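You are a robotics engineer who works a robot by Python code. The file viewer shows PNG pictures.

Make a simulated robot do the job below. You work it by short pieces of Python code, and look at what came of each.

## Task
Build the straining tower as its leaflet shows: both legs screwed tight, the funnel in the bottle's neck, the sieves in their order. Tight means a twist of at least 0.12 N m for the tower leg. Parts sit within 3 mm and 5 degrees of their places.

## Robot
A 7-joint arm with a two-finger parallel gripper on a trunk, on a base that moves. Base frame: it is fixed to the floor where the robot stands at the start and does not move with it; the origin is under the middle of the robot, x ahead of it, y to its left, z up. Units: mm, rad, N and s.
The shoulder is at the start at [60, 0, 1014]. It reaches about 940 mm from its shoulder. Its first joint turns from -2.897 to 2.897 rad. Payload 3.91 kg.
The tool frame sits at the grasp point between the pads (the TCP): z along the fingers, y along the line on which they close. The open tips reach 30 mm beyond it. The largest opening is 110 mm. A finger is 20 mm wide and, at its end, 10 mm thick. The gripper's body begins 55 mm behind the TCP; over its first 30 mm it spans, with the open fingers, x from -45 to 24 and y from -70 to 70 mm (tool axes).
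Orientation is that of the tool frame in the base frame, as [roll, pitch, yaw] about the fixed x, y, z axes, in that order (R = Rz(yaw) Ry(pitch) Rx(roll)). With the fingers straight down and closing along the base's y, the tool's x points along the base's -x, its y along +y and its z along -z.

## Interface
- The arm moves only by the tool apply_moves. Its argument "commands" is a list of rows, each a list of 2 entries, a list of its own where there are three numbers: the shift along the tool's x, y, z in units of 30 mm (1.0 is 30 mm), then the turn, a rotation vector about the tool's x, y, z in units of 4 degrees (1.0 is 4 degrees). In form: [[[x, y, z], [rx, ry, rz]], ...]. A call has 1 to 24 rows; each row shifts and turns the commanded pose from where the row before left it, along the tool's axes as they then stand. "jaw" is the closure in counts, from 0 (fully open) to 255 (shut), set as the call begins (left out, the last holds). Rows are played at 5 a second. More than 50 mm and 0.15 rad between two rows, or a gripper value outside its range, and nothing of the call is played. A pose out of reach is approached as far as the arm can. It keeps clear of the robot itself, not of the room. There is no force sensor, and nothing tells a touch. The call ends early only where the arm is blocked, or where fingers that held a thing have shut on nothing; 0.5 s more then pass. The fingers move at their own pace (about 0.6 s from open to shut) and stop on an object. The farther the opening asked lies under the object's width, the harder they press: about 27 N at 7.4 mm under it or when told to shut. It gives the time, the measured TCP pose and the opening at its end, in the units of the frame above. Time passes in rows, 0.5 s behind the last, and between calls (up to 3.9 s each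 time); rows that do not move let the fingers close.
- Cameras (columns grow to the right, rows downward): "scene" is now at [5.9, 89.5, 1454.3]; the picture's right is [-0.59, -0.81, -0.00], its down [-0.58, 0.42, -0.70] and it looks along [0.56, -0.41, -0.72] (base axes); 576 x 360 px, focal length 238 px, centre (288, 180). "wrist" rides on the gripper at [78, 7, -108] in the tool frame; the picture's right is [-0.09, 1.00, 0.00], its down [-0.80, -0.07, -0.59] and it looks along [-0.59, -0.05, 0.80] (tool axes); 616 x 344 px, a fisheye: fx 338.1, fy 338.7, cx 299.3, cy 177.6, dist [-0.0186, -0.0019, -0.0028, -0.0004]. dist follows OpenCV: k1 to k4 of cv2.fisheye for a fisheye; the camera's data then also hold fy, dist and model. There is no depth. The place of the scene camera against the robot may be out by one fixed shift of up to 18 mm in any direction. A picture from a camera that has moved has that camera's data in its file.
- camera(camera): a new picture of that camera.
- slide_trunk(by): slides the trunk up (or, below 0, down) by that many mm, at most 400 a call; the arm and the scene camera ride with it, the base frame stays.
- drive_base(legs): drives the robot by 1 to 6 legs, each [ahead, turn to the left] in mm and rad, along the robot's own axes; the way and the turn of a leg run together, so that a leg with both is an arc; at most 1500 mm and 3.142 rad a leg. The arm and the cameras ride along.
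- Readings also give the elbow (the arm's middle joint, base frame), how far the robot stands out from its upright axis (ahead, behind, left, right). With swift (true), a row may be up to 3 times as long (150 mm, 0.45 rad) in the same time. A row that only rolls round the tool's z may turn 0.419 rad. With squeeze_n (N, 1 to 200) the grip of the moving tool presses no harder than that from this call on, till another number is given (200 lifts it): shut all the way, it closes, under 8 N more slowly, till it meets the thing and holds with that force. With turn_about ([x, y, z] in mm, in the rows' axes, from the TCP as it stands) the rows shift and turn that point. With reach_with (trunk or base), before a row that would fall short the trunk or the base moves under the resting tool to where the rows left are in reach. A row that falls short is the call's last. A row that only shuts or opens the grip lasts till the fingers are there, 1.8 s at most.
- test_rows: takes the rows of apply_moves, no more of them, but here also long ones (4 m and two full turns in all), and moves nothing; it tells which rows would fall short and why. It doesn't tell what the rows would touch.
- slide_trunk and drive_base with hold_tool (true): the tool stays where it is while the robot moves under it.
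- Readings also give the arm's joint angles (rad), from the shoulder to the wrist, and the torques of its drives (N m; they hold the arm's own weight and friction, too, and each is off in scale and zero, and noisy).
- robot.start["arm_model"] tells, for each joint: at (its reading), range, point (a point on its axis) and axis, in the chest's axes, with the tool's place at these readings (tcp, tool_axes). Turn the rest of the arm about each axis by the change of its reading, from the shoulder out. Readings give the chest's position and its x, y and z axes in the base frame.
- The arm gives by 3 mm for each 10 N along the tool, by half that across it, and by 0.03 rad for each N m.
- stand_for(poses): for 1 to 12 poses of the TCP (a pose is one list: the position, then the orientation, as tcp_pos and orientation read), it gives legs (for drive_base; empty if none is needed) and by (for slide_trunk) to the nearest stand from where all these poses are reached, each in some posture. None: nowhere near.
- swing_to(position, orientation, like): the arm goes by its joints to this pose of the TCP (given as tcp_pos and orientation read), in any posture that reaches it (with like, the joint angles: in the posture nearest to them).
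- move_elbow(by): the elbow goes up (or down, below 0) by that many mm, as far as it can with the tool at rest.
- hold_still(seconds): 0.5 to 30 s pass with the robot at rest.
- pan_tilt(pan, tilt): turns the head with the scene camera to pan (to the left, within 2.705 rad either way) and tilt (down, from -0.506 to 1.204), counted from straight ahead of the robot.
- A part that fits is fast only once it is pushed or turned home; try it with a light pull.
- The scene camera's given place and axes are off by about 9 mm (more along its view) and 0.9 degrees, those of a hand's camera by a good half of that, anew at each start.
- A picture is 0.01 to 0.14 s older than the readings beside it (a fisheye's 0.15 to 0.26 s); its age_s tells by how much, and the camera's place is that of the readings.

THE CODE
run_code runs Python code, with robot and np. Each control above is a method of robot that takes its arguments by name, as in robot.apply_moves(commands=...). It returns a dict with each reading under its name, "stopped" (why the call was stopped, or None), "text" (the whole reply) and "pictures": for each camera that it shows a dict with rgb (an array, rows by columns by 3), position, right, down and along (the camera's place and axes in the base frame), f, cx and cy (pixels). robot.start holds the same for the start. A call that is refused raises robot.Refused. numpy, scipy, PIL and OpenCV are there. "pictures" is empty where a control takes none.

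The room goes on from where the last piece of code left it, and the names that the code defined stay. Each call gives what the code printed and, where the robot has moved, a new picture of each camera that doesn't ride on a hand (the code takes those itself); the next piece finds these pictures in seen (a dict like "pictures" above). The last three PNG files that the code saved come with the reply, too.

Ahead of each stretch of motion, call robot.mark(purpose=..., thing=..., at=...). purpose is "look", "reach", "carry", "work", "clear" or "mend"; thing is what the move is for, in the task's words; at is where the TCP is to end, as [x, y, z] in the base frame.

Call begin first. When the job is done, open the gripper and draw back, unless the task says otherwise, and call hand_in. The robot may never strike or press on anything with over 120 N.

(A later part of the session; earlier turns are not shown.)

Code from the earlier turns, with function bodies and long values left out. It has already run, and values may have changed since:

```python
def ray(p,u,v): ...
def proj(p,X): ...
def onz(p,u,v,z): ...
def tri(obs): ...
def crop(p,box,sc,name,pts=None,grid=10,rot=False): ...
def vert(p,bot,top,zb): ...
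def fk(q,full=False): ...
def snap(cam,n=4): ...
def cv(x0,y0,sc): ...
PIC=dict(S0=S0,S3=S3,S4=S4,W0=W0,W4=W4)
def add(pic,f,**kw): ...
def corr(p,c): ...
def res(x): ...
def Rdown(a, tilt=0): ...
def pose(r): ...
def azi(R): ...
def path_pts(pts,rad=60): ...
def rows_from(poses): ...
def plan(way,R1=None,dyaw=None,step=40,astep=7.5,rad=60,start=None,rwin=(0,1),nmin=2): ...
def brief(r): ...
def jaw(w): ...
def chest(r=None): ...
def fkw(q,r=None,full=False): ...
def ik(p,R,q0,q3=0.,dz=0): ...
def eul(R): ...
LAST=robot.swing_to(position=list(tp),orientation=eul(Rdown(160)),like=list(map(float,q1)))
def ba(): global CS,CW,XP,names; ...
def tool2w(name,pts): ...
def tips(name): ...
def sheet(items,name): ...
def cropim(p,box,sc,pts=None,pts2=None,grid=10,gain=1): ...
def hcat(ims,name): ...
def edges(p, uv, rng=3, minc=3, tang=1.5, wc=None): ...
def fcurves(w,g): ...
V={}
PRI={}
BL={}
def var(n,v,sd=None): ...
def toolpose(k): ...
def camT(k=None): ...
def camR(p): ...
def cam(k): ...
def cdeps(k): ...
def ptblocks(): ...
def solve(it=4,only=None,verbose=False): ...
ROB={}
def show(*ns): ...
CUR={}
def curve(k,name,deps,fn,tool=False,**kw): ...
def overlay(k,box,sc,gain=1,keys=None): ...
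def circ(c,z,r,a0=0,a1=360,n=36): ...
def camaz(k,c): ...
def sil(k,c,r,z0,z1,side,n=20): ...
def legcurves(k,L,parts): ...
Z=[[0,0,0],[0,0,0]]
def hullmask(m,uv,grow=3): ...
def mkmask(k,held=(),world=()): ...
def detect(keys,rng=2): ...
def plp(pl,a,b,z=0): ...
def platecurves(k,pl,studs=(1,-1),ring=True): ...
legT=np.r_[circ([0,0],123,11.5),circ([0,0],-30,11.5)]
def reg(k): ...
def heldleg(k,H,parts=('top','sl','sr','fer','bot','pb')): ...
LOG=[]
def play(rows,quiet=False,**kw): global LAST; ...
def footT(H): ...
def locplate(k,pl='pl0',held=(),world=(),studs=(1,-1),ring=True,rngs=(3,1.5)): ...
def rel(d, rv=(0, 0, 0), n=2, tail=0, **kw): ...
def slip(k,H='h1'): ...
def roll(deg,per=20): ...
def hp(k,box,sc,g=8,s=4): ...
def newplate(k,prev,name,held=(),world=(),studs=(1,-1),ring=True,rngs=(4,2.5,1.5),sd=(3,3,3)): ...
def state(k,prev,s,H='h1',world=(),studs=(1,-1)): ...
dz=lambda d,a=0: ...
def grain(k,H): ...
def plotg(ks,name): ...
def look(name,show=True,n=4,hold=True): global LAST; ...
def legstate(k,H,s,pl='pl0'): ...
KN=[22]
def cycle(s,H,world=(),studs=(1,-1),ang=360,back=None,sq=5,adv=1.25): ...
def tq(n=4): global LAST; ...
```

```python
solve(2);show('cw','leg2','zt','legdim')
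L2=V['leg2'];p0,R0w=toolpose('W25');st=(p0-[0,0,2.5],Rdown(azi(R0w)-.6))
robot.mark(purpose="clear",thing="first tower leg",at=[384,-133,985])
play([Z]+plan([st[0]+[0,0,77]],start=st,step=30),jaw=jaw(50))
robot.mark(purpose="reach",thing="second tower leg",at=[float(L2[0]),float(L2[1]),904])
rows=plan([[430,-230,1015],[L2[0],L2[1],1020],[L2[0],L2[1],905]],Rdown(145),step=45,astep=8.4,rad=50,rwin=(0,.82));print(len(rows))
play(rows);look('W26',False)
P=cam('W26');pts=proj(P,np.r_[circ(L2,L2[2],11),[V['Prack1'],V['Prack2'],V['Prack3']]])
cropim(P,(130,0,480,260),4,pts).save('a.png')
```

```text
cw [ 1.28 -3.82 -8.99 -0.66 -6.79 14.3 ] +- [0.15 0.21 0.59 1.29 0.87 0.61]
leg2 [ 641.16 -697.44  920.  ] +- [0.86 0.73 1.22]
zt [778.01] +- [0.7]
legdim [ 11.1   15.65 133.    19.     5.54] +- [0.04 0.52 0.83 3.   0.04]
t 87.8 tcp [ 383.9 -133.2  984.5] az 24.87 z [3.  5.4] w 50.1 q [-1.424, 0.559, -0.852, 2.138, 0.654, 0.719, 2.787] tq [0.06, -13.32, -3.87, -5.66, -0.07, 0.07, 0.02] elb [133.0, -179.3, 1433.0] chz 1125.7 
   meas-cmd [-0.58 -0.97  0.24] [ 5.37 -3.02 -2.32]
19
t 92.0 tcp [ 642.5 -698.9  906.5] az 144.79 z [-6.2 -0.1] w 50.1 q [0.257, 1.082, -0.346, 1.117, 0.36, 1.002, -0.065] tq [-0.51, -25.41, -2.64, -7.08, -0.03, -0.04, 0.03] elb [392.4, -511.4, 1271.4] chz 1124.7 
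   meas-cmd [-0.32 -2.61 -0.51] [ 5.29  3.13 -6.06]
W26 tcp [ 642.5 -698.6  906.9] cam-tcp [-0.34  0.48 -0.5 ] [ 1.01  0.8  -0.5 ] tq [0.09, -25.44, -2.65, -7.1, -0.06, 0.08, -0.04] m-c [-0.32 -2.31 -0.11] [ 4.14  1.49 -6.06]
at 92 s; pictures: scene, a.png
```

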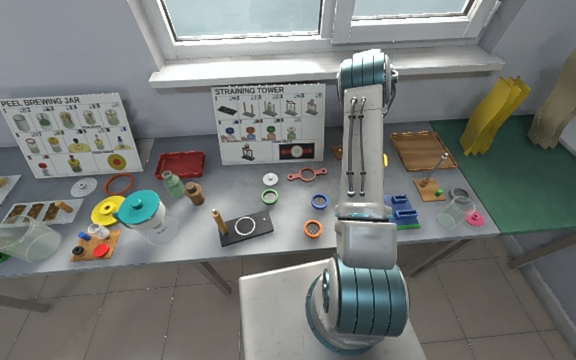

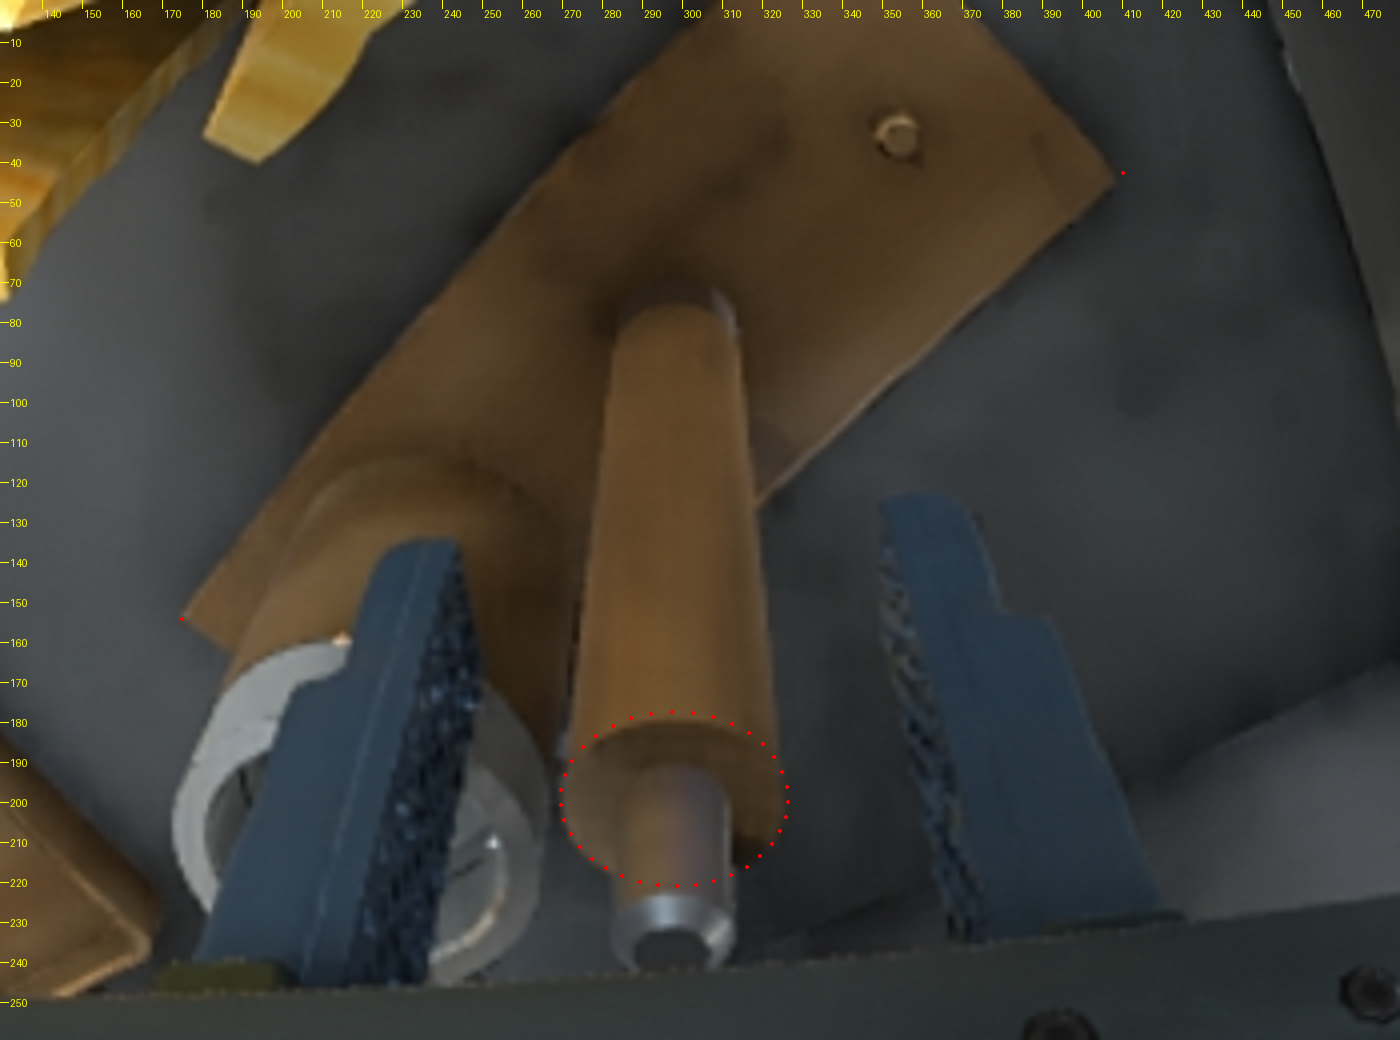

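```python
def drop(pred):
    for key in [k for k,b in BL.items() if pred(k,b[0])]: BL.pop(key);CUR.pop(key,None)
def clean(): drop(lambda k,d:any(n.startswith('hW') for n in d))
clean()
PRI['legdim']=(np.array([11,16,135.6,19,5.5]),np.array([.2,3,.5,3,.5]))
PRI['leg2']=(np.array([642,-699,917.]),np.array([20,20,20.]))
BL['legs_same_z']=(['leg1','leg2'],lambda:np.array([(V['leg1'][2]-V['leg2'][2])/.2]));ROB['legs_same_z']=100
add('W26',cv(130,0,4),rack1=(1119,181),rack3=(181,619));ptblocks()
mkmask('W26');ks=legcurves('W26','leg2',['top','sl','sr','fer','pb'])
for rng in(3.5,1.5): detect(ks,rng);solve(2,verbose=rng<2)
show('cw','legdim','leg1','leg2','zt','pl0','pl25','dW26','h1')
p_,R_=toolpose('W26');print(p_,R_[:,2]*1000,(V['leg2']-p_)@R_,(V['leg2']-[0,0,V['legdim'][2]]-p_)@R_)
```

```text
[(('pt', 'W9', 'c4'), 3.7), (('pt', 'W10', 'c4'), 2.0), (('pt', 'W10', 'orange'), 3.6), (('W4', ('stt', -1)), 2.6)]
cw [ 1.21 -3.78 -8.78 -0.37 -6.32 14.36] +- [0.15 0.21 0.65 1.27 0.9  0.62]
legdim [ 11.12  17.02 135.55  19.     5.62] +- [0.06 0.69 0.47 3.   0.06]
leg1 [ 637.18 -644.36  917.4 ] +- [0.64 0.53 0.94]
leg2 [ 642.86 -698.92  917.42] +- [0.68 0.64 0.94]
zt [777.81] +- [0.73]
pl0 [ 388.7  -201.1    94.42] +- [0.5  0.51 0.1 ]
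pl25 [ 388.35 -200.74   94.  ] +- [0.96 0.91 0.21]
dW26 [-0.51  0.65  0.26 -0.07  0.03  1.93] +- [0.54 0.52 0.57 1.38 1.44 2.51]
h1 [ -0.07  -0.07 -12.41  -0.15  -0.33] +- [0.78 0.11 1.05 0.54 0.12]
[ 641.82 -697.71  906.9 ] [  -4.95   -0.78 -999.99] [ -1.51  -0.43 -10.52] [ -2.     0.04 125.02]
at 92 s; pictures: none, as the robot has not moved
```

```python
rel([1.0,-1.2,-2.2],[0,-2.5,0],n=1,tail=4,jaw=255,squeeze_n=27)
look('W27',False)
if 17<LAST['width']<24:
    S=plp('pl25',-V['std'][0],0);print(S)
    robot.mark(purpose="carry",thing="second tower leg",at=[float(S[0]),float(S[1]),917])
    st=toolpose('W27')
    rows=plan([st[0]+[0,0,105],[530,-440,1020],[S[0],S[1],1010],[S[0],S[1],975]],dyaw=250,R1=Rdown(395),step=32,rad=55,start=st,rwin=(.07,1),astep=8.45);print(len(rows))
    play(rows);look('W28',False)
    newplate('W28','pl25','pl28',[legT],studs=(-1,))
    overlay('W28',(100,0,420,260),4).save('a.png')
```

```text
t 93.5 tcp [ 642.6 -699.7  904.6] az 144.79 z [-4.5 -1.2] w 21.0 q [0.258, 1.084, -0.346, 1.115, 0.36, 1.002, -0.066] tq [0.12, -24.41, -2.49, -6.6, -0.09, 0.06, -0.02] elb [390.7, -511.9, 1268.5] chz 1124.6 
   meas-cmd [-1.23 -2.21 -0.22] [ 4.13  3.99 -6.06]
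W27 tcp [ 642.5 -699.7  904.6] cam-tcp [-0.16 -0.64  1.75] [-0.27 -0.75 -0.34] tq [0.26, -24.24, -2.66, -6.47, -0.1, 0.07, -0.01] m-c [-1.33 -2.21 -0.22] [ 4.13  3.99 -6.06]
[ 393.1  -268.8   789.79]
34
t 101.6 tcp [ 392.8 -267.9  972.9] az 34.89 z [ 5.4 -4.3] w 21.0 q [0.23, 0.424, 0.731, 2.33, -0.557, 0.557, -2.864] tq [-0.49, -12.2, 1.68, -5.14, 0.0, 0.08, 0.01] elb [240.6, -414.6, 1458.5] chz 1124.9 
   meas-cmd [ 1.22 -0.33  1.19] [-0.24 -1.82 -8.1 ]
W28 tcp [ 392.7 -268.1  973. ] cam-tcp [-0.   -0.57  1.9 ] [-2.74  1.4  -1.09] tq [-0.12, -12.56, 2.04, -4.94, -0.02, 0.01, -0.01] m-c [ 1.12 -0.53  1.29] [-0.24 -1.82 -9.1 ]
W28 pl28 [ 389.33 -202.03   94.01] d [-0.09  0.12 -0.09  0.29  0.03  0.07] n 107 rms 0.67
at 102 s; pictures: scene, a.png
```

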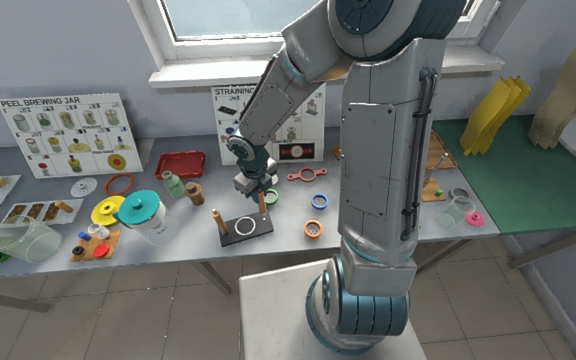

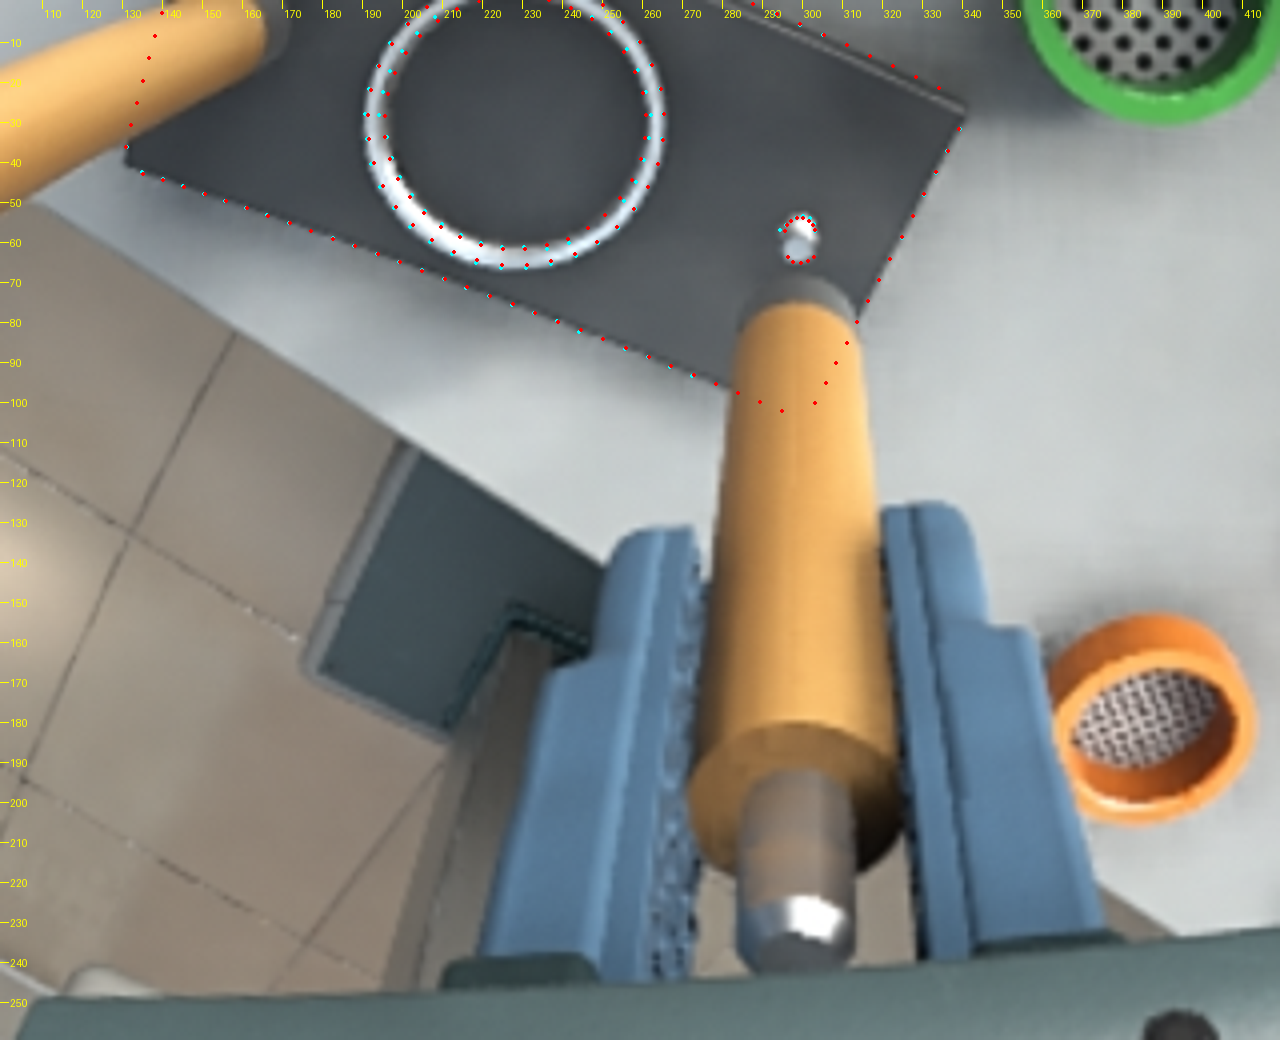

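```python
var('h2',V['h1'],[2,1,5,3,2]);mkmask('W27')
ks=heldleg('W28','h2')+heldleg('W27','h2',('top','fer','pb'))+legcurves('W27','leg2',['top','fer','pb'])
def link(k,H,L):
    def f():
        p_,R_=toolpose(k);return (p_+R_@V[H][:3]-V[L])/[.5,.5,.2]
    BL[('link',k)]=(['d'+k,H,L],f);ROB[('link',k)]=100
link('W27','h2','leg2')
for rng in(3,1.5): detect(ks,rng);solve(3,only=['h2','dW27'])
show('h2','dW27');legstate('W28','h2',-1,'pl28')
S=plp('pl28',-V['std'][0],0,13+3);Rt=Rdown(30);tp=S-Rt@footT('h2')
play(plan([tp+[0,0,20],tp],Rt,step=14,start=toolpose('W28'),rwin=(0,.6)))
def legW(s,pl='pl25'):
    S=plp(pl,s*V['std'][0],0);return np.r_[circ(S,S[2],12),circ(S,S[2]+150,12)]
look('W29',False);newplate('W29','pl28','pl29',[legT],[legW(1)],studs=());legstate('W29','h2',-1,'pl29')
overlay('W29',(100,0,420,260),4).save('a.png')
```

```text
h2 [ -0.61  -0.05 -12.26  -1.44   0.28] +- [0.35 0.08 0.46 0.17 0.11]
dW27 [-0.13  1.4  -0.34 -0.62 -0.12  0.01] +- [0.25 0.23 0.44 1.58 1.51 3.  ]
tool [ 392.61 -268.27  973.86] [ 4.68 -5.35] foot-studbase [-1.94  0.12 60.79] top [ -2.08   1.59 196.33] shoulder height if concentric 197.53
t 103.6 tcp [ 395.3 -267.2  928. ] az 30.14 z [1.4 1.5] w 21.0 q [0.136, 0.538, 0.618, 2.337, -0.735, 0.456, -2.63] tq [-0.03, -13.65, 1.79, -3.69, -0.13, -0.03, 0.02] elb [282.3, -412.4, 1438.1] chz 1124.7 
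   meas-cmd [1.16 1.15 1.07] [ 0.2  -2.53 -7.17]
W29 tcp [ 394.  -268.9  927.2] cam-tcp [0.41 0.56 0.1 ] [-0.15 -0.78 -2.22] tq [-0.01, -13.92, 2.34, -4.37, -0.02, 0.01, -0.04] m-c [-0.14 -0.55  0.27] [ 0.2  -2.53 -5.17]
W29 pl29 [ 388.44 -200.86   93.88] d [ 0.08 -0.11  0.71  0.14 -0.16 -0.05] n 107 rms 0.61
tool [ 394.28 -268.73  927.96] [1.98 1.58] foot-studbase [ 0.37 -0.56 14.88] top [  0.65  -0.07 150.42] shoulder height if concentric 149.77
at 104 s; pictures: scene, a.png
```

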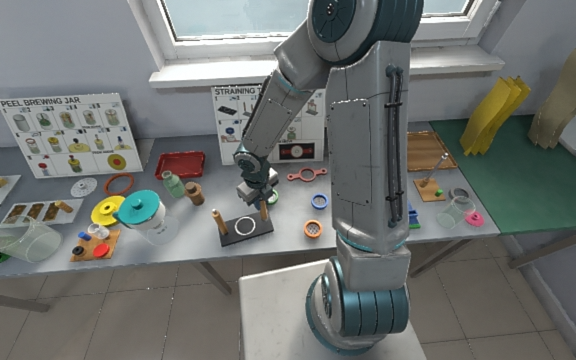

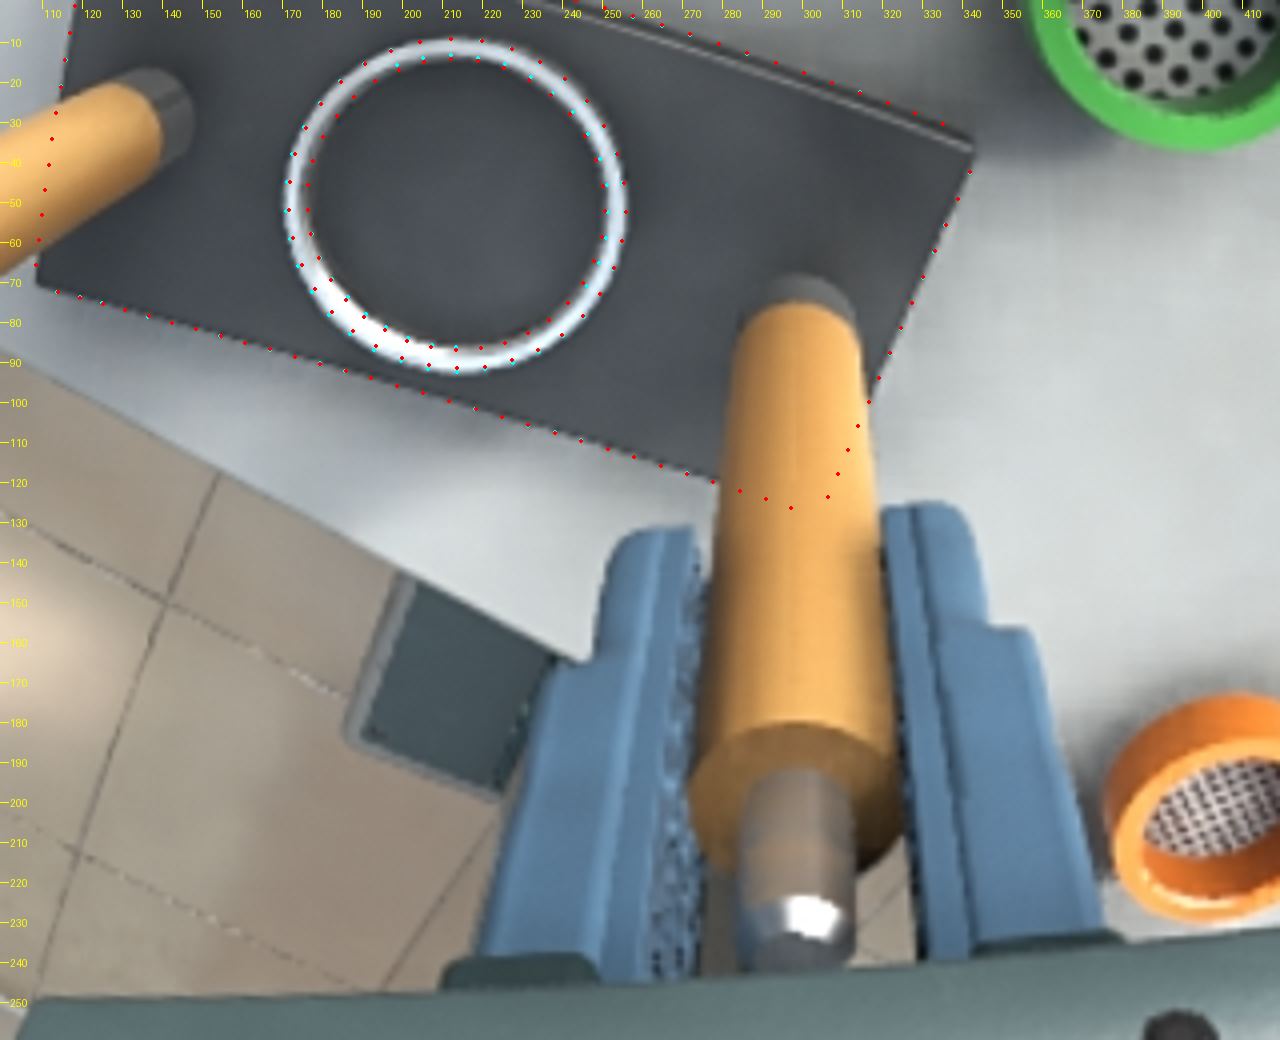

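```python
R_=pose(LAST)[1]
play(rows_from([(np.array(d,float),R_) for d in([0,0,0],[-.4,.55,-1.2],[-.4,.55,-4],[-.4,.55,-7],[-.4,.55,-9.5],[-.4,.55,-10.8])]))
WL=[legW(1)]
state('W30','pl29',-1,'h2',WL,());KN[0]=30
```

```text
t 105.2 tcp [ 393.8 -269.6  918.4] az 30.14 z [1.4 1.5] w 21.0 q [0.106, 0.557, 0.583, 2.339, -0.768, 0.431, -2.599] tq [-0.91, -11.64, 2.3, -2.38, 0.18, -0.09, -0.04] elb [288.8, -405.1, 1428.4] chz 1124.8 
   meas-cmd [ 0.09 -1.8   2.27] [ 0.2  -2.53 -7.17]
W30 tcp [ 393.8 -269.6  918.4] cam-tcp [-0.66  0.9  -0.47] [ 0.63 -1.34 -1.06] tq [-0.71, -12.82, 2.25, -2.44, 0.15, -0.04, 0.02] m-c [ 0.09 -1.8   2.27] [ 0.2  -2.53 -7.17]
W30 pl30 [ 387.94 -201.93   93.71] d [ 0.05  0.1   1.16  0.46 -0.08 -0.03] n 109 rms 0.60
held [ -0.73  -0.05 -12.12  -1.51   0.24] d [-0.13  0.01  0.15 -0.08 -0.05]
tool [ 393.52 -269.05  919.32] [2.18 2.28] foot-studbase [0.24 0.29 6.1 ] top [  0.48   0.62 141.65] shoulder height if concentric 140.85
at 106 s; pictures: scene
```

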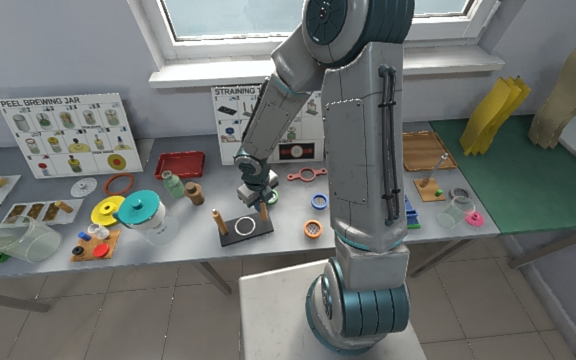

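```python
robot.mark(purpose="work",thing="second tower leg",at=[393,-269,912])
R_=pose(LAST)[1]
play([[list(map(float,R_.T@np.array([-.5,-.8,-1])/30)),[0,0,1.5]]]+roll(354,19),squeeze_n=12)
state('W31','pl30',-1,'h2',WL,());KN[0]=31
cycle(-1,'h2',WL,(),adv=.5)
plotg(['W30','W31','W32'],'a.png')
```

```text
t 110.4 tcp [ 393.5 -268.7  916.8] az 29.56 z [2.9 1. ] w 21.2 q [-1.162, 0.695, -0.887, 2.342, 1.08, 0.599, 1.981] tq [-0.31, -12.84, -4.28, -1.48, -0.36, 0.27, -0.02] elb [203.0, -169.5, 1397.9] chz 1124.6 
   meas-cmd [ 0.29 -0.09  1.67] [ -0.34  -3.99 -17.17]
W31 tcp [ 393.5 -268.7  916.8] cam-tcp [0.46 0.28 1.7 ] [-0.44  0.31  1.08] tq [0.16, -13.01, -4.19, -1.73, -0.4, 0.29, 0.04] m-c [ 0.29 -0.09  1.67] [ -0.34  -3.99 -17.17]
W31 pl31 [ 388.29 -201.51   93.64] d [-0.03 -0.04  0.58  0.14 -0.09  0.03] n 111 rms 0.55
held [ -0.66  -0.01 -12.08  -1.4    0.06] d [-0.05  0.05  0.18  0.03 -0.22]
tool [ 393.7  -268.6   918.23] [2.83 0.89] foot-studbase [0.24 0.37 4.96] top [  0.47   0.67 140.51] shoulder height if concentric 139.69
w 21.3 [0.105, 0.565, 0.583, 2.339, -0.784, 0.433, -2.587]
t 120.5 tcp [ 393.1 -268.6  916.5] az 30.02 z [4.4 4.4] w 21.5 q [-1.162, 0.696, -0.887, 2.342, 1.087, 0.599, 1.97] tq [-0.27, -13.69, -3.76, -3.89, -0.04, 0.1, 0.01] elb [204.7, -165.2, 1400.8] chz 1122.6 
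   meas-cmd [-0.11  0.01  1.87] [ 3.08 -5.48 -9.17]
W32 tcp [ 393.2 -268.6  916.5] cam-tcp [ 0.48 -1.09 -0.93] [-2.23  0.77  1.26] tq [-0.16, -14.22, -3.79, -3.6, 0.01, 0.06, -0.1] m-c [-0.01  0.01  1.87] [ 3.08 -5.47 -8.17]
W32 pl32 [ 388.27 -201.76   93.71] d [ 0.    0.02  0.67 -0.02  0.1  -0.01] n 114 rms 0.56
held [ -0.67  -0.09 -11.68  -1.4    0.18] d [-0.06 -0.04  0.58  0.04 -0.1 ]
tool [ 393.44 -269.12  916.7 ] [3.91 3.25] foot-studbase [0.13 0.27 3.04] top [  0.09   0.43 138.58] shoulder height if concentric 138.28
at 121 s; pictures: scene, b.png, a.png
```

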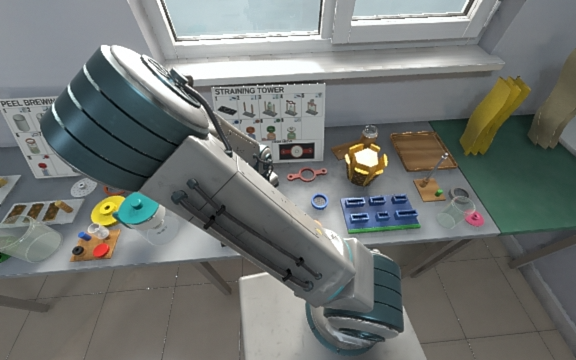

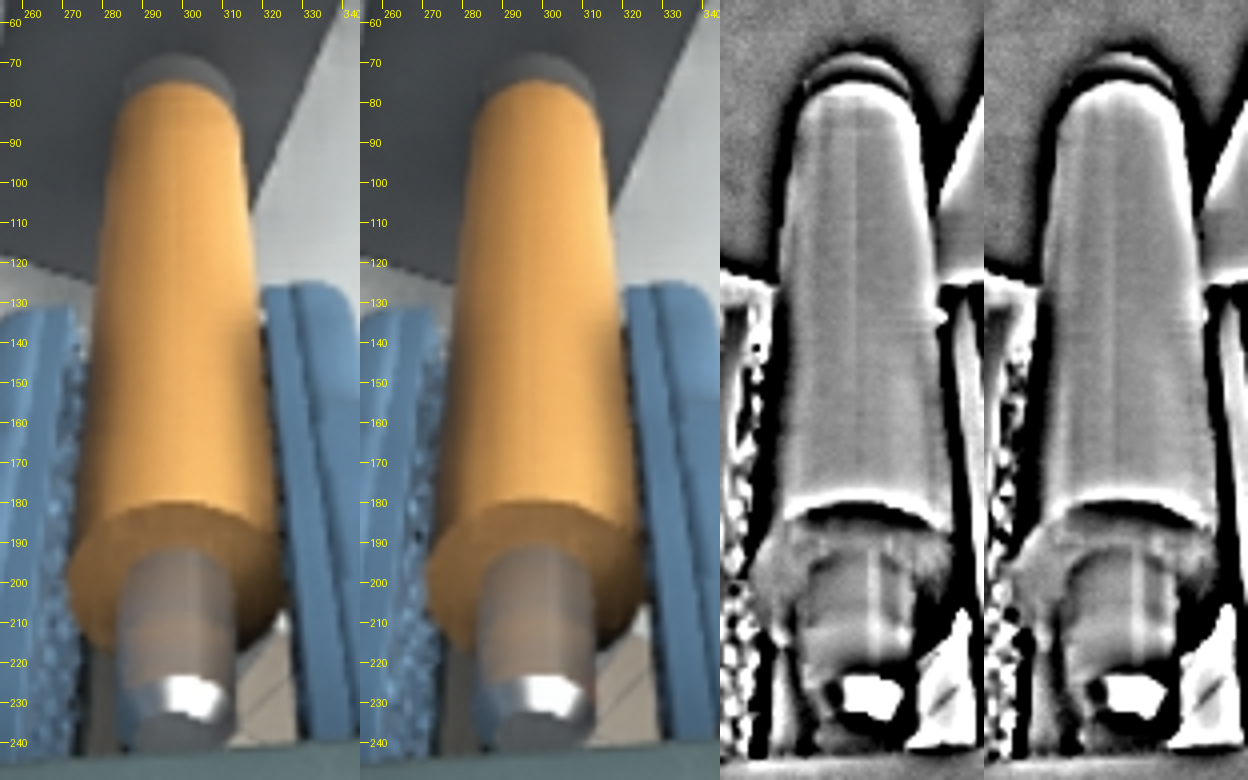

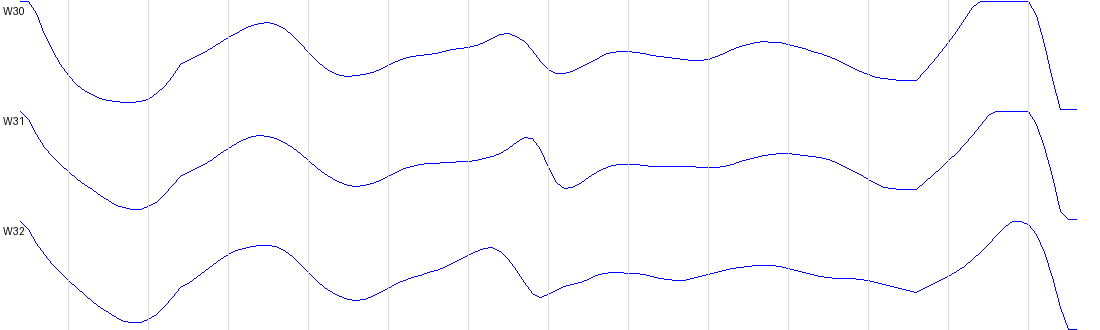

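```python
cycle(-1,'h2',WL,(),adv=1.6)
cycle(-1,'h2',WL,(),adv=1.3)
plotg(['W32','W33','W34'],'a.png')
```

```text
w 21.4 [0.115, 0.564, 0.593, 2.34, -0.785, 0.438, -2.585]
t 130.8 tcp [ 393.5 -268.6  913.7] az 29.74 z [2.2 4.2] w 21.4 q [-1.166, 0.709, -0.892, 2.344, 1.108, 0.607, 1.953] tq [-0.58, -13.95, -4.27, -3.92, 0.1, 0.07, 0.03] elb [204.6, -166.4, 1395.5] chz 1123.5 
   meas-cmd [0.29 0.01 0.67] [  2.92  -3.25 -14.16]
W33 tcp [ 393.5 -268.5  913.7] cam-tcp [-0.89 -0.94  2.14] [-2.38 -1.92 -2.32] tq [-0.3, -13.93, -4.11, -3.89, -0.05, 0.06, -0.04] m-c [0.29 0.11 0.67] [ 4.16 -1.37 -8.16]
W33 pl33 [ 388.14 -201.33   93.77] d [ 0.01 -0.04  0.51  0.05 -0.08 -0.01] n 111 rms 0.57
held [ -0.61  -0.18 -11.18  -1.     0.32] d [-0.   -0.13  1.09  0.44  0.04]
tool [ 393.07 -269.01  915.28] [1.34 4.34] foot-studbase [-0.1   0.17  1.11] top [ -0.19   0.21 136.66] shoulder height if concentric 136.77
w 21.4 [0.096, 0.569, 0.571, 2.34, -0.789, 0.421, -2.581]
t 140.7 tcp [ 392.  -268.9  912.9] az 30.25 z [4.6 2. ] w 21.8 q [-1.162, 0.705, -0.887, 2.346, 1.107, 0.599, 1.948] tq [-0.51, -13.7, -4.47, -2.8, 0.04, -0.04, -0.01] elb [204.4, -170.9, 1397.8] chz 1122.7 
   meas-cmd [-1.21 -0.3   1.17] [ 0.7  -5.71 -5.17]
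W34 tcp [ 392.  -269.   912.9] cam-tcp [0.66 0.81 0.66] [ 1.23 -0.22  0.19] tq [-0.19, -13.94, -3.91, -2.93, -0.22, 0.04, -0.1] m-c [-1.21 -0.4   1.17] [ 0.86 -5.62 -5.17]
W34 pl34 [ 387.64 -201.     93.68] d [ 0.04 -0.03  0.89  0.2  -0.1  -0.03] n 112 rms 0.60
held [ -0.58  -0.1  -11.22  -1.17   0.02] d [ 0.02 -0.04  1.04  0.27 -0.26]
tool [ 392.37 -268.63  914.12] [4.73 2.98] foot-studbase [-0.06  0.23 -0.  ] top [ -0.25   0.22 135.54] shoulder height if concentric 135.71
at 141 s; pictures: scene, b.png, a.png
```

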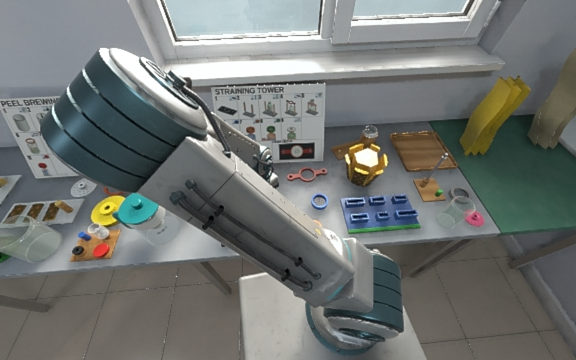

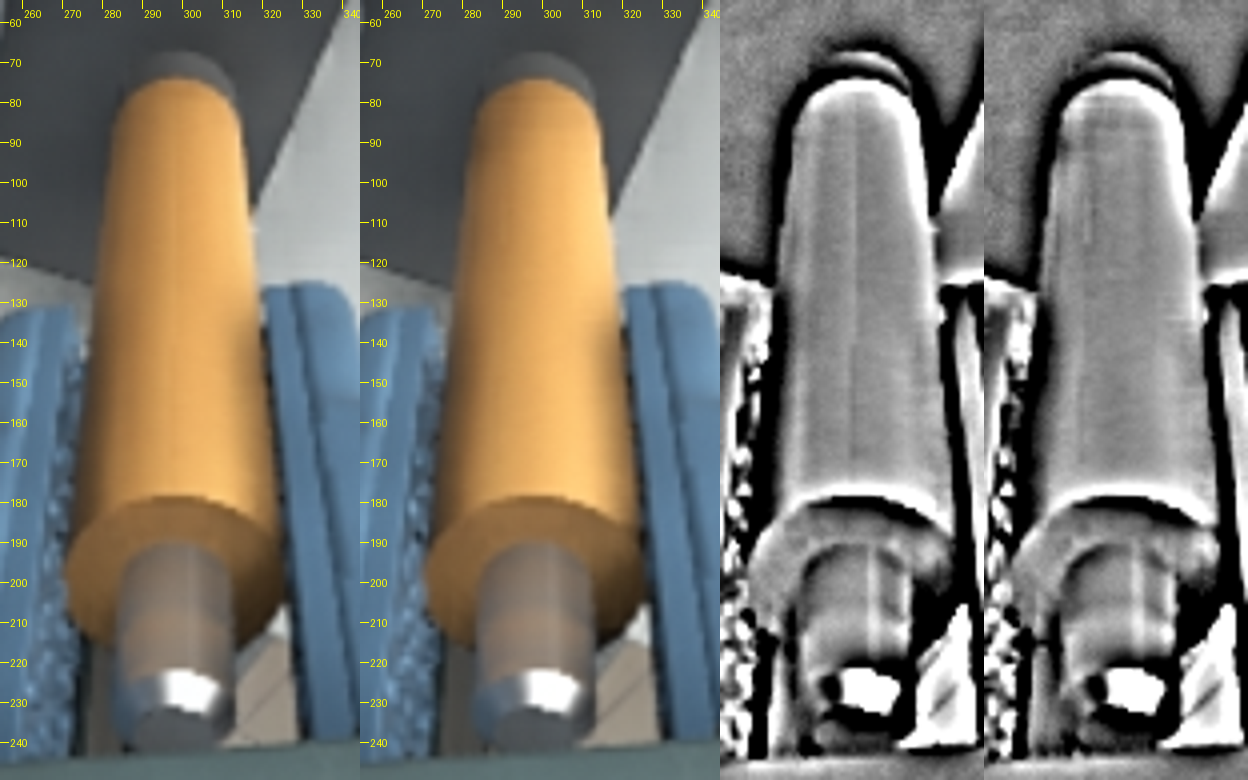

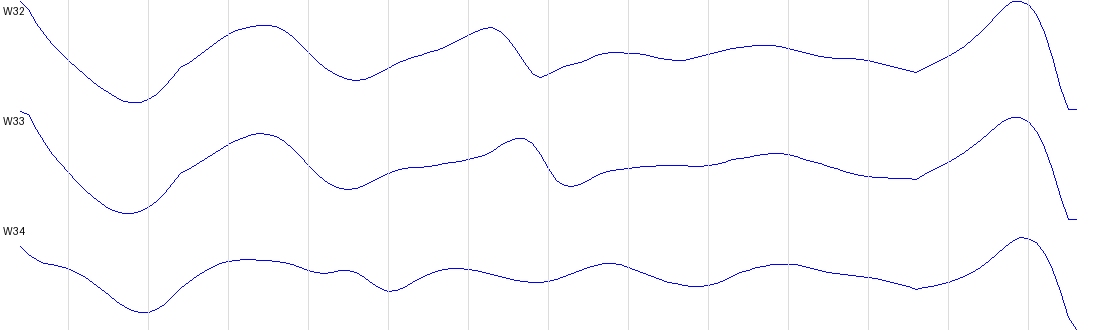

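```python
play([Z]+dz(1.5)+dz(1.5)+roll(20,4),jaw=255,squeeze_n=24)
tq(2)
state('W35','pl34',-1,'h2',WL,());KN[0]=35
plotg(['W34','W35'],'a.png')
```

```text
t 143.2 tcp [ 393.1 -268.7  912.6] az 10.83 z [-0.3  1.6] w 21.2 q [-1.211, 0.754, -0.951, 2.34, 1.157, 0.656, 2.25] tq [0.25, -12.44, -4.12, -2.66, 0.14, -0.17, 0.14] elb [198.1, -149.3, 1386.5] chz 1123.2 
   meas-cmd [-0.1  -0.1   3.87] [ 0.25 -0.81  4.9 ]
tq7 [0.14 0.13 0.14] mean [0.357, -12.46, -3.91, -2.513, 0.15, -0.137, 0.137]
W35 tcp [ 393.  -268.6  912.6] cam-tcp [ 0.55 -1.07  0.52] [-0.77  0.84 -0.04] tq [0.33, -12.5, -4.02, -2.53, 0.08, -0.1, 0.16] m-c [-0.2   0.    3.87] [-0.37 -2.96  0.9 ]
W35 pl35 [ 388.47 -201.46   93.72] d [-0.07  0.04  0.63  0.25  0.22  0.05] n 137 rms 0.52
held [ -0.68  -0.09 -11.62  -0.73   0.07] d [-0.07 -0.04  0.64  0.71 -0.22]
tool [ 393.2  -269.09  913.49] [1.22 0.81] foot-studbase [-0.26  0.36 -0.23] top [ -0.4    0.42 135.31] shoulder height if concentric 135.75
at 145 s; pictures: scene, a.png
```

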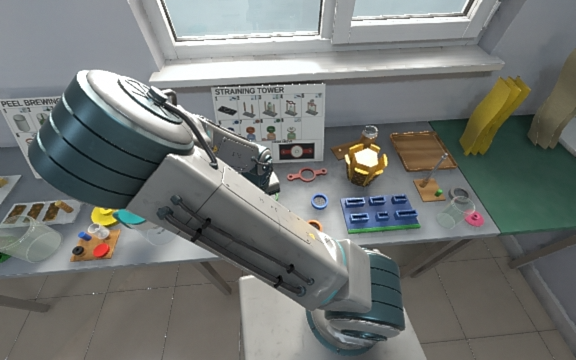

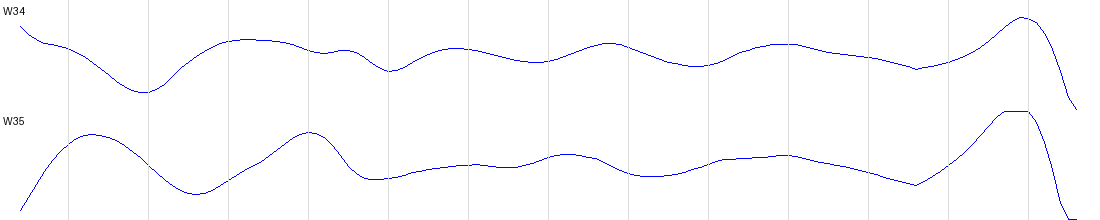

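```python
play(roll(10,2.5))
tq(3)
state('W36','pl35',-1,'h2',WL,());KN[0]=36
plotg(['W35','W36'],'a.png')
```

```text
t 145.7 tcp [ 392.9 -268.6  912.4] az 1.09 z [-2.   1.6] w 21.3 q [-1.227, 0.771, -0.972, 2.34, 1.175, 0.677, 2.403] tq [0.1, -12.67, -4.52, -2.87, 0.17, -0.13, 0.2] elb [197.8, -143.7, 1383.4] chz 1123.2 
   meas-cmd [-0.3   0.    3.67] [0.25 0.91 9.43]
tq7 [0.2  0.3  0.22 0.24] mean [0.622, -12.335, -4.532, -2.112, 0.015, -0.222, 0.24]
W36 tcp [ 392.8 -268.7  912.4] cam-tcp [-1.08 -1.01  0.95] [ 0.68 -0.87  1.03] tq [0.83, -12.24, -4.47, -1.88, -0.03, -0.22, 0.22] m-c [-0.4  -0.1   3.67] [ 0.27 -1.09  0.43]
W36 pl36 [ 387.82 -201.46   93.68] d [ 0.06 -0.    0.34 -0.05  0.1  -0.04] n 139 rms 0.52
held [ -0.64  -0.12 -11.61  -0.4    0.08] d [-0.03 -0.07  0.66  1.04 -0.2 ]
tool [ 392.32 -269.21  913.21] [0.32 1.88] foot-studbase [-0.24  0.5  -0.52] top [ -0.53   0.44 135.02] shoulder height if concentric 135.68
at 148 s; pictures: scene, a.png
```

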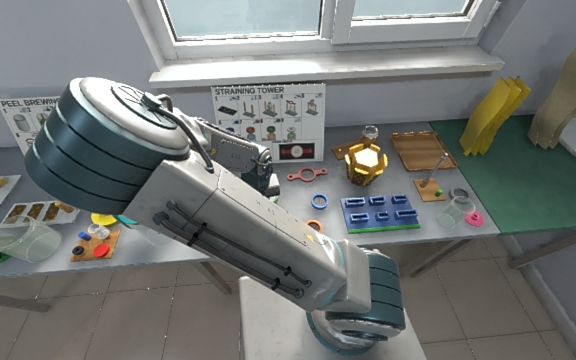

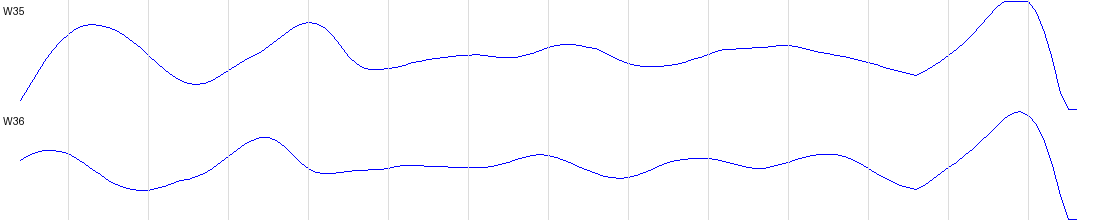

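```python
clean()
p0,R0w=toolpose('W36');st=(p0-[0,0,3],Rdown(azi(R0w)-.5))
robot.mark(purpose="clear",thing="second tower leg",at=[393,-269,987])
play([Z]+plan([st[0]+[0,0,77]],start=st,step=25,dyaw=25,astep=8.4),jaw=jaw(56))
B=V['Pbot'];print(B)
robot.mark(purpose="reach",thing="bottle",at=[float(B[0]),float(B[1]),903])
rows=plan([[440,-200,1015],[B[0],B[1],1010],[B[0],B[1],955]],Rdown(200),dyaw=174.4,step=40,astep=8.45,rad=50,rwin=(0,.97));print(len(rows))
t=robot.test_rows(commands=rows[:24]);print(t['text'])
play(rows);look('W37')
```

```text
t 149.5 tcp [ 393.3 -270.2  986.9] az 25.44 z [3.4 2.3] w 56.1 q [-1.358, 0.576, -1.138, 2.327, 0.836, 0.735, 2.248] tq [0.04, -10.83, -4.02, -5.0, -0.04, 0.06, -0.02] elb [153.6, -186.0, 1431.6] chz 1123.2 
   meas-cmd [ 0.01 -1.5   1.17] [ 0.94 -4.46 -1.9 ]
[602.76  26.45 888.41]
23
every row is in reach
t 154.5 tcp [605.2  26.1 953.7] az -160.20 z [-5.7  3.9] w 56.1 q [-0.841, 1.094, -0.316, 0.925, 0.314, 1.164, 0.161] tq [0.16, -25.22, -2.31, -7.94, 0.03, -0.06, 0.03] elb [316.5, -146.3, 1263.9] chz 1124.0 
   meas-cmd [ 3.16 -2.22  1.08] [ 4.82  1.21 -5.4 ]
W37 tcp [605.3  26.1 953.8] cam-tcp [-1.   -0.01  1.7 ] [-1.59 -0.95 -1.7 ] tq [-0.15, -25.94, -2.15, -7.62, -0.03, 0.05, -0.02] m-c [ 3.26 -2.22  1.18] [ 7.3   3.17 -5.41]
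at 155 s; pictures: scene, W37.png
```

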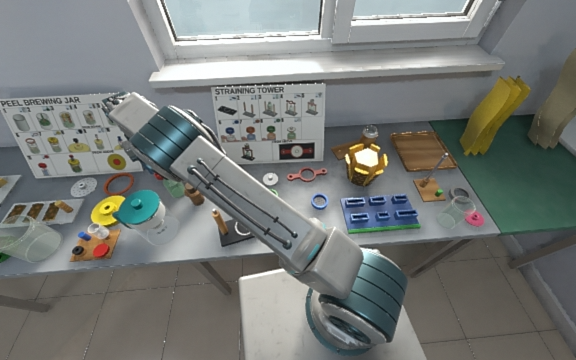

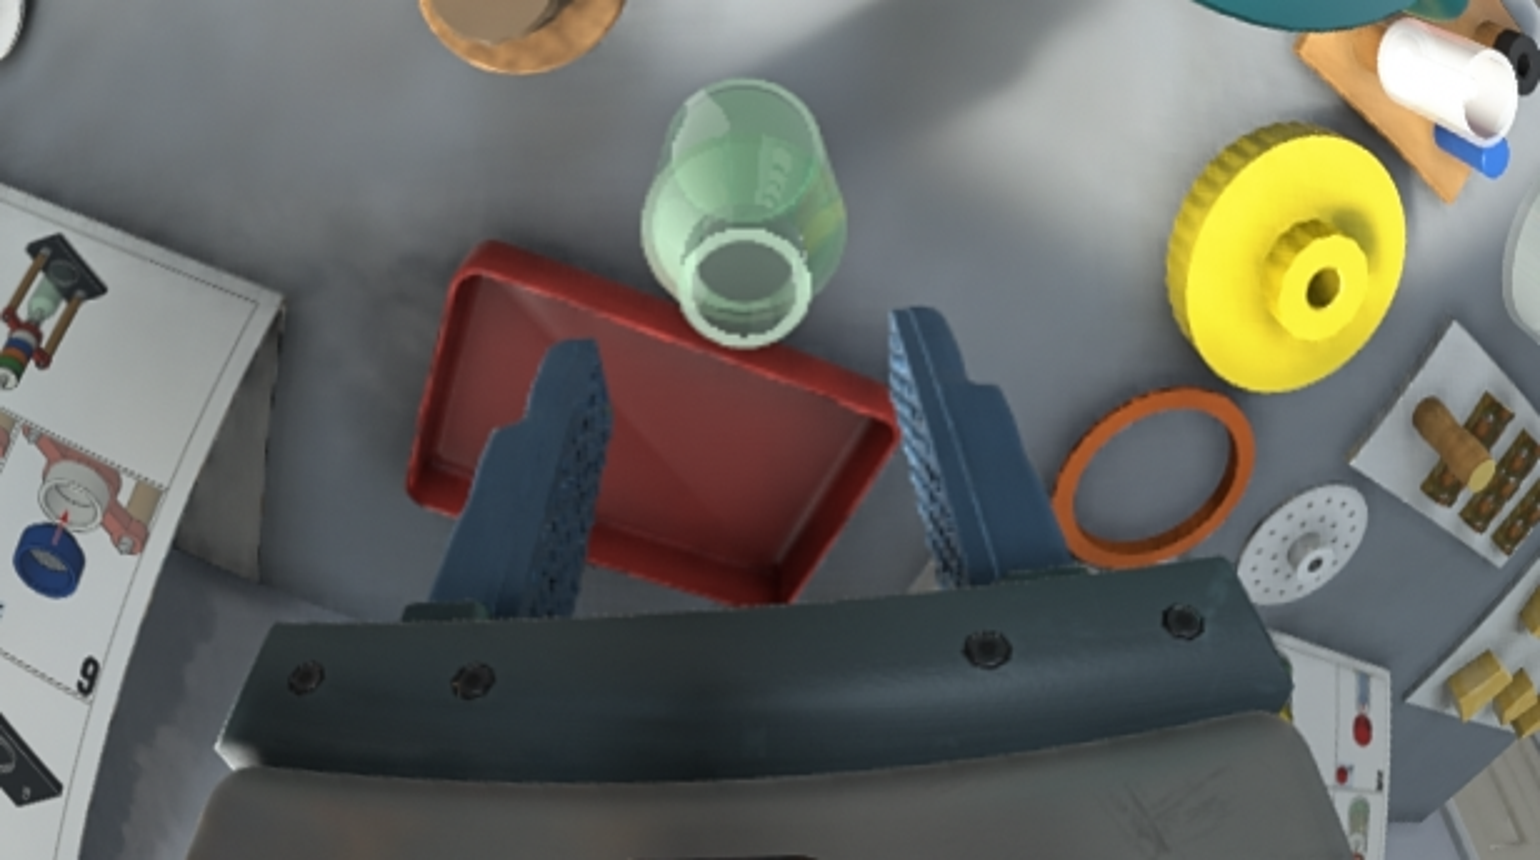

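```python
var('bo',V['Pbot'][:2],20);var('bod',[27,15.5,12.5,111,93,76],[3,2,2,8,8,8]) # R, neck ro, ri, H, neck foot, shoulder foot
def bottlecurves(k,parts,c='bo',z0=lambda:V['zt'][0],deps=['zt']):
    a,_=camaz(k,V[c]);D=lambda i:V['bod'][i]
    F=dict(to=lambda:circ(V[c],z0()+D(3),D(1)),ti=lambda:circ(V[c],z0()+D(3),D(2)),
      bot=lambda:circ(V[c],z0(),D(0),a-60,a+60,16),sl=lambda:sil(k,V[c],D(0),z0()+5,z0()+68,1),sr=lambda:sil(k,V[c],D(0),z0()+5,z0()+68,-1),
      sh=lambda:circ(V[c],z0()+D(5),D(0),a-60,a+60,16),sh1=lambda:circ(V[c],z0()+D(5),D(0),a+80,a+125,8),sh2=lambda:circ(V[c],z0()+D(5),D(0),a-125,a-80,8),nb=lambda:circ(V[c],z0()+D(4),D(1),a-60,a+60,12))
    for n in parts: curve(k,('bo',n),[c,'bod']+deps,F[n],minc=2)
    return [(k,('bo',n)) for n in parts]
add('W37',cv(0,0,2.5),bot=(745,288),leafBL=(284,297));ptblocks();mkmask('W37');solve(2);V['bo'][:]=V['Pbot'][:2];V['bod'][3]=V['Pbot'][2]-V['zt'][0]
ks=bottlecurves('W37',['to','ti','bot','sl','sr','sh','sh1','sh2'])+bottlecurves('W10',['to','bot','sl','sh','nb'])
for rng in(3,2,1.5): detect(ks,rng);solve(2,verbose=rng<2)
show('cw','bo','bod','zt','Pbot','dW37');print(toolpose('W37'))
hcat([overlay('W37',(245,20,350,150),7),overlay('W10',(10,105,110,205),8)],'a.png')
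```

```text
[(('pt', 'W9', 'c4'), 3.6), (('pt', 'W10', 'c4'), 1.8), (('pt', 'W10', 'orange'), 4.1), (('W4', ('stt', -1)), 2.5), (('W27', ('leg2', 'fer')), 2.2)]
cw [ 1.29 -3.68 -9.23  0.05 -6.81 14.53] +- [0.14 0.18 0.57 1.06 0.81 0.6 ]
bo [603.3   26.24] +- [0.69 0.67]
bod [ 27.9   15.52  12.29 112.05  95.46  75.32] +- [0.13 0.13 0.13 0.46 0.49 0.45]
zt [777.79] +- [0.64]
Pbot [603.79  26.41 888.15] +- [0.79 0.72 0.97]
dW37 [-1.19  0.35 -0.46 -0.35  1.43 -0.35] +- [0.68 0.65 0.74 1.4  1.63 2.89]
(array([603.6 ,  26.44, 954.18]), array([[-0.94, -0.34, -0.01],
       [-0.34,  0.94,  0.01],
       [ 0.01,  0.01, -1.  ]]))
at 155 s; pictures: a.png
```

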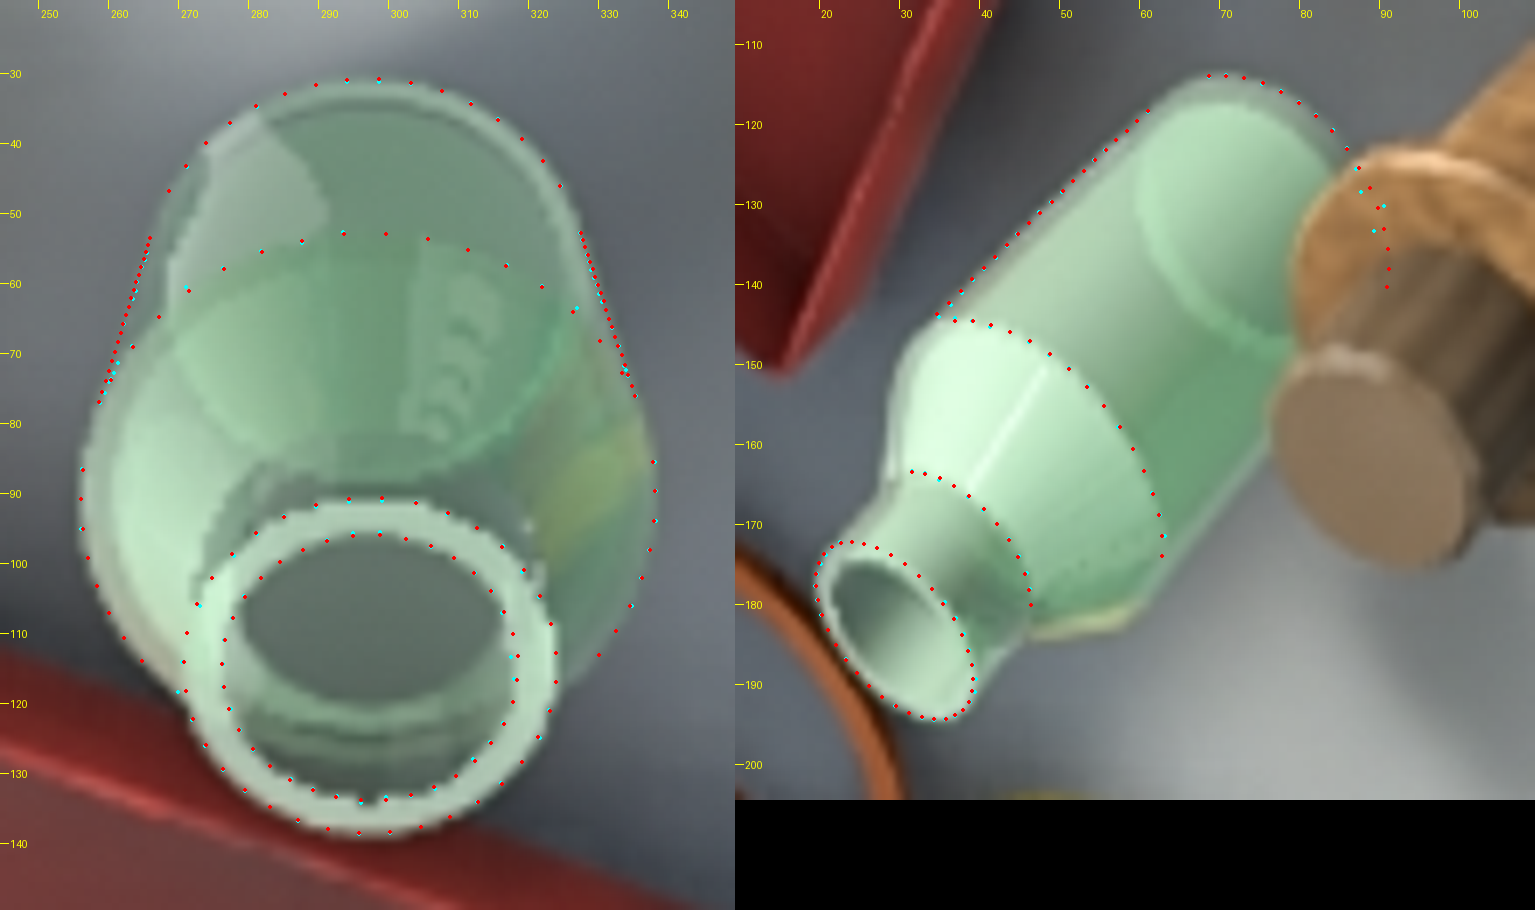

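```python
B=V['bo'];tp=np.r_[B,V['zt'][0]+V['bod'][3]+15.7]
play(plan([tp+[0,0,25],tp],Rdown(200),step=16,start=toolpose('W37'),rwin=(0,.5)))
look('W38',False);mkmask('W38')
ks=bottlecurves('W38',['to','ti','bot','sl','sr'])
for rng in(4,2,1.5): detect(ks,rng);solve(3,only=['dW38'])
solve(2);show('bo','bod','dW38');p_,R_=toolpose('W38');print(p_,R_[:,2]*1000,(np.r_[V['bo'],V['zt'][0]+V['bod'][3]]-p_)@R_,(np.r_[V['bo'],V['zt'][0]]-p_)@R_)
overlay('W38',(220,30,380,200),6).save('a.png')
```

```text
t 156.4 tcp [603.9  26.5 905.9] az -160.14 z [ 1.6 -7.5] w 56.1 q [-0.841, 1.162, -0.307, 0.927, 0.312, 1.093, 0.166] tq [-0.01, -26.2, -2.1, -7.33, -0.03, 0.01, -0.08] elb [325.7, -141.3, 1241.2] chz 1124.0 
   meas-cmd [ 1.96 -1.32  1.92] [-1.31  2.44 -9.1 ]
W38 tcp [603.8  26.5 906.1] cam-tcp [-0.25 -0.08 -0.18] [-0.56  2.   -1.11] tq [-0.13, -26.09, -2.39, -7.68, -0.06, 0.06, -0.02] m-c [ 1.86 -1.32  2.12] [-1.31  2.44 -9.1 ]
bo [603.35  26.14] +- [0.59 0.54]
bod [ 27.87  15.53  12.35 111.97  95.46  75.3 ] +- [0.11 0.1  0.09 0.42 0.47 0.43]
dW38 [-0.13  0.17  0.33  1.05  0.81  0.  ] +- [0.56 0.54 0.56 1.29 1.68 3.  ]
[603.54  26.63 906.34] [  -0.18   -6.71 -999.98] [ 0.3  -0.29 16.61] [  0.03   0.41 128.58]
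at 157 s; pictures: scene, a.png
```

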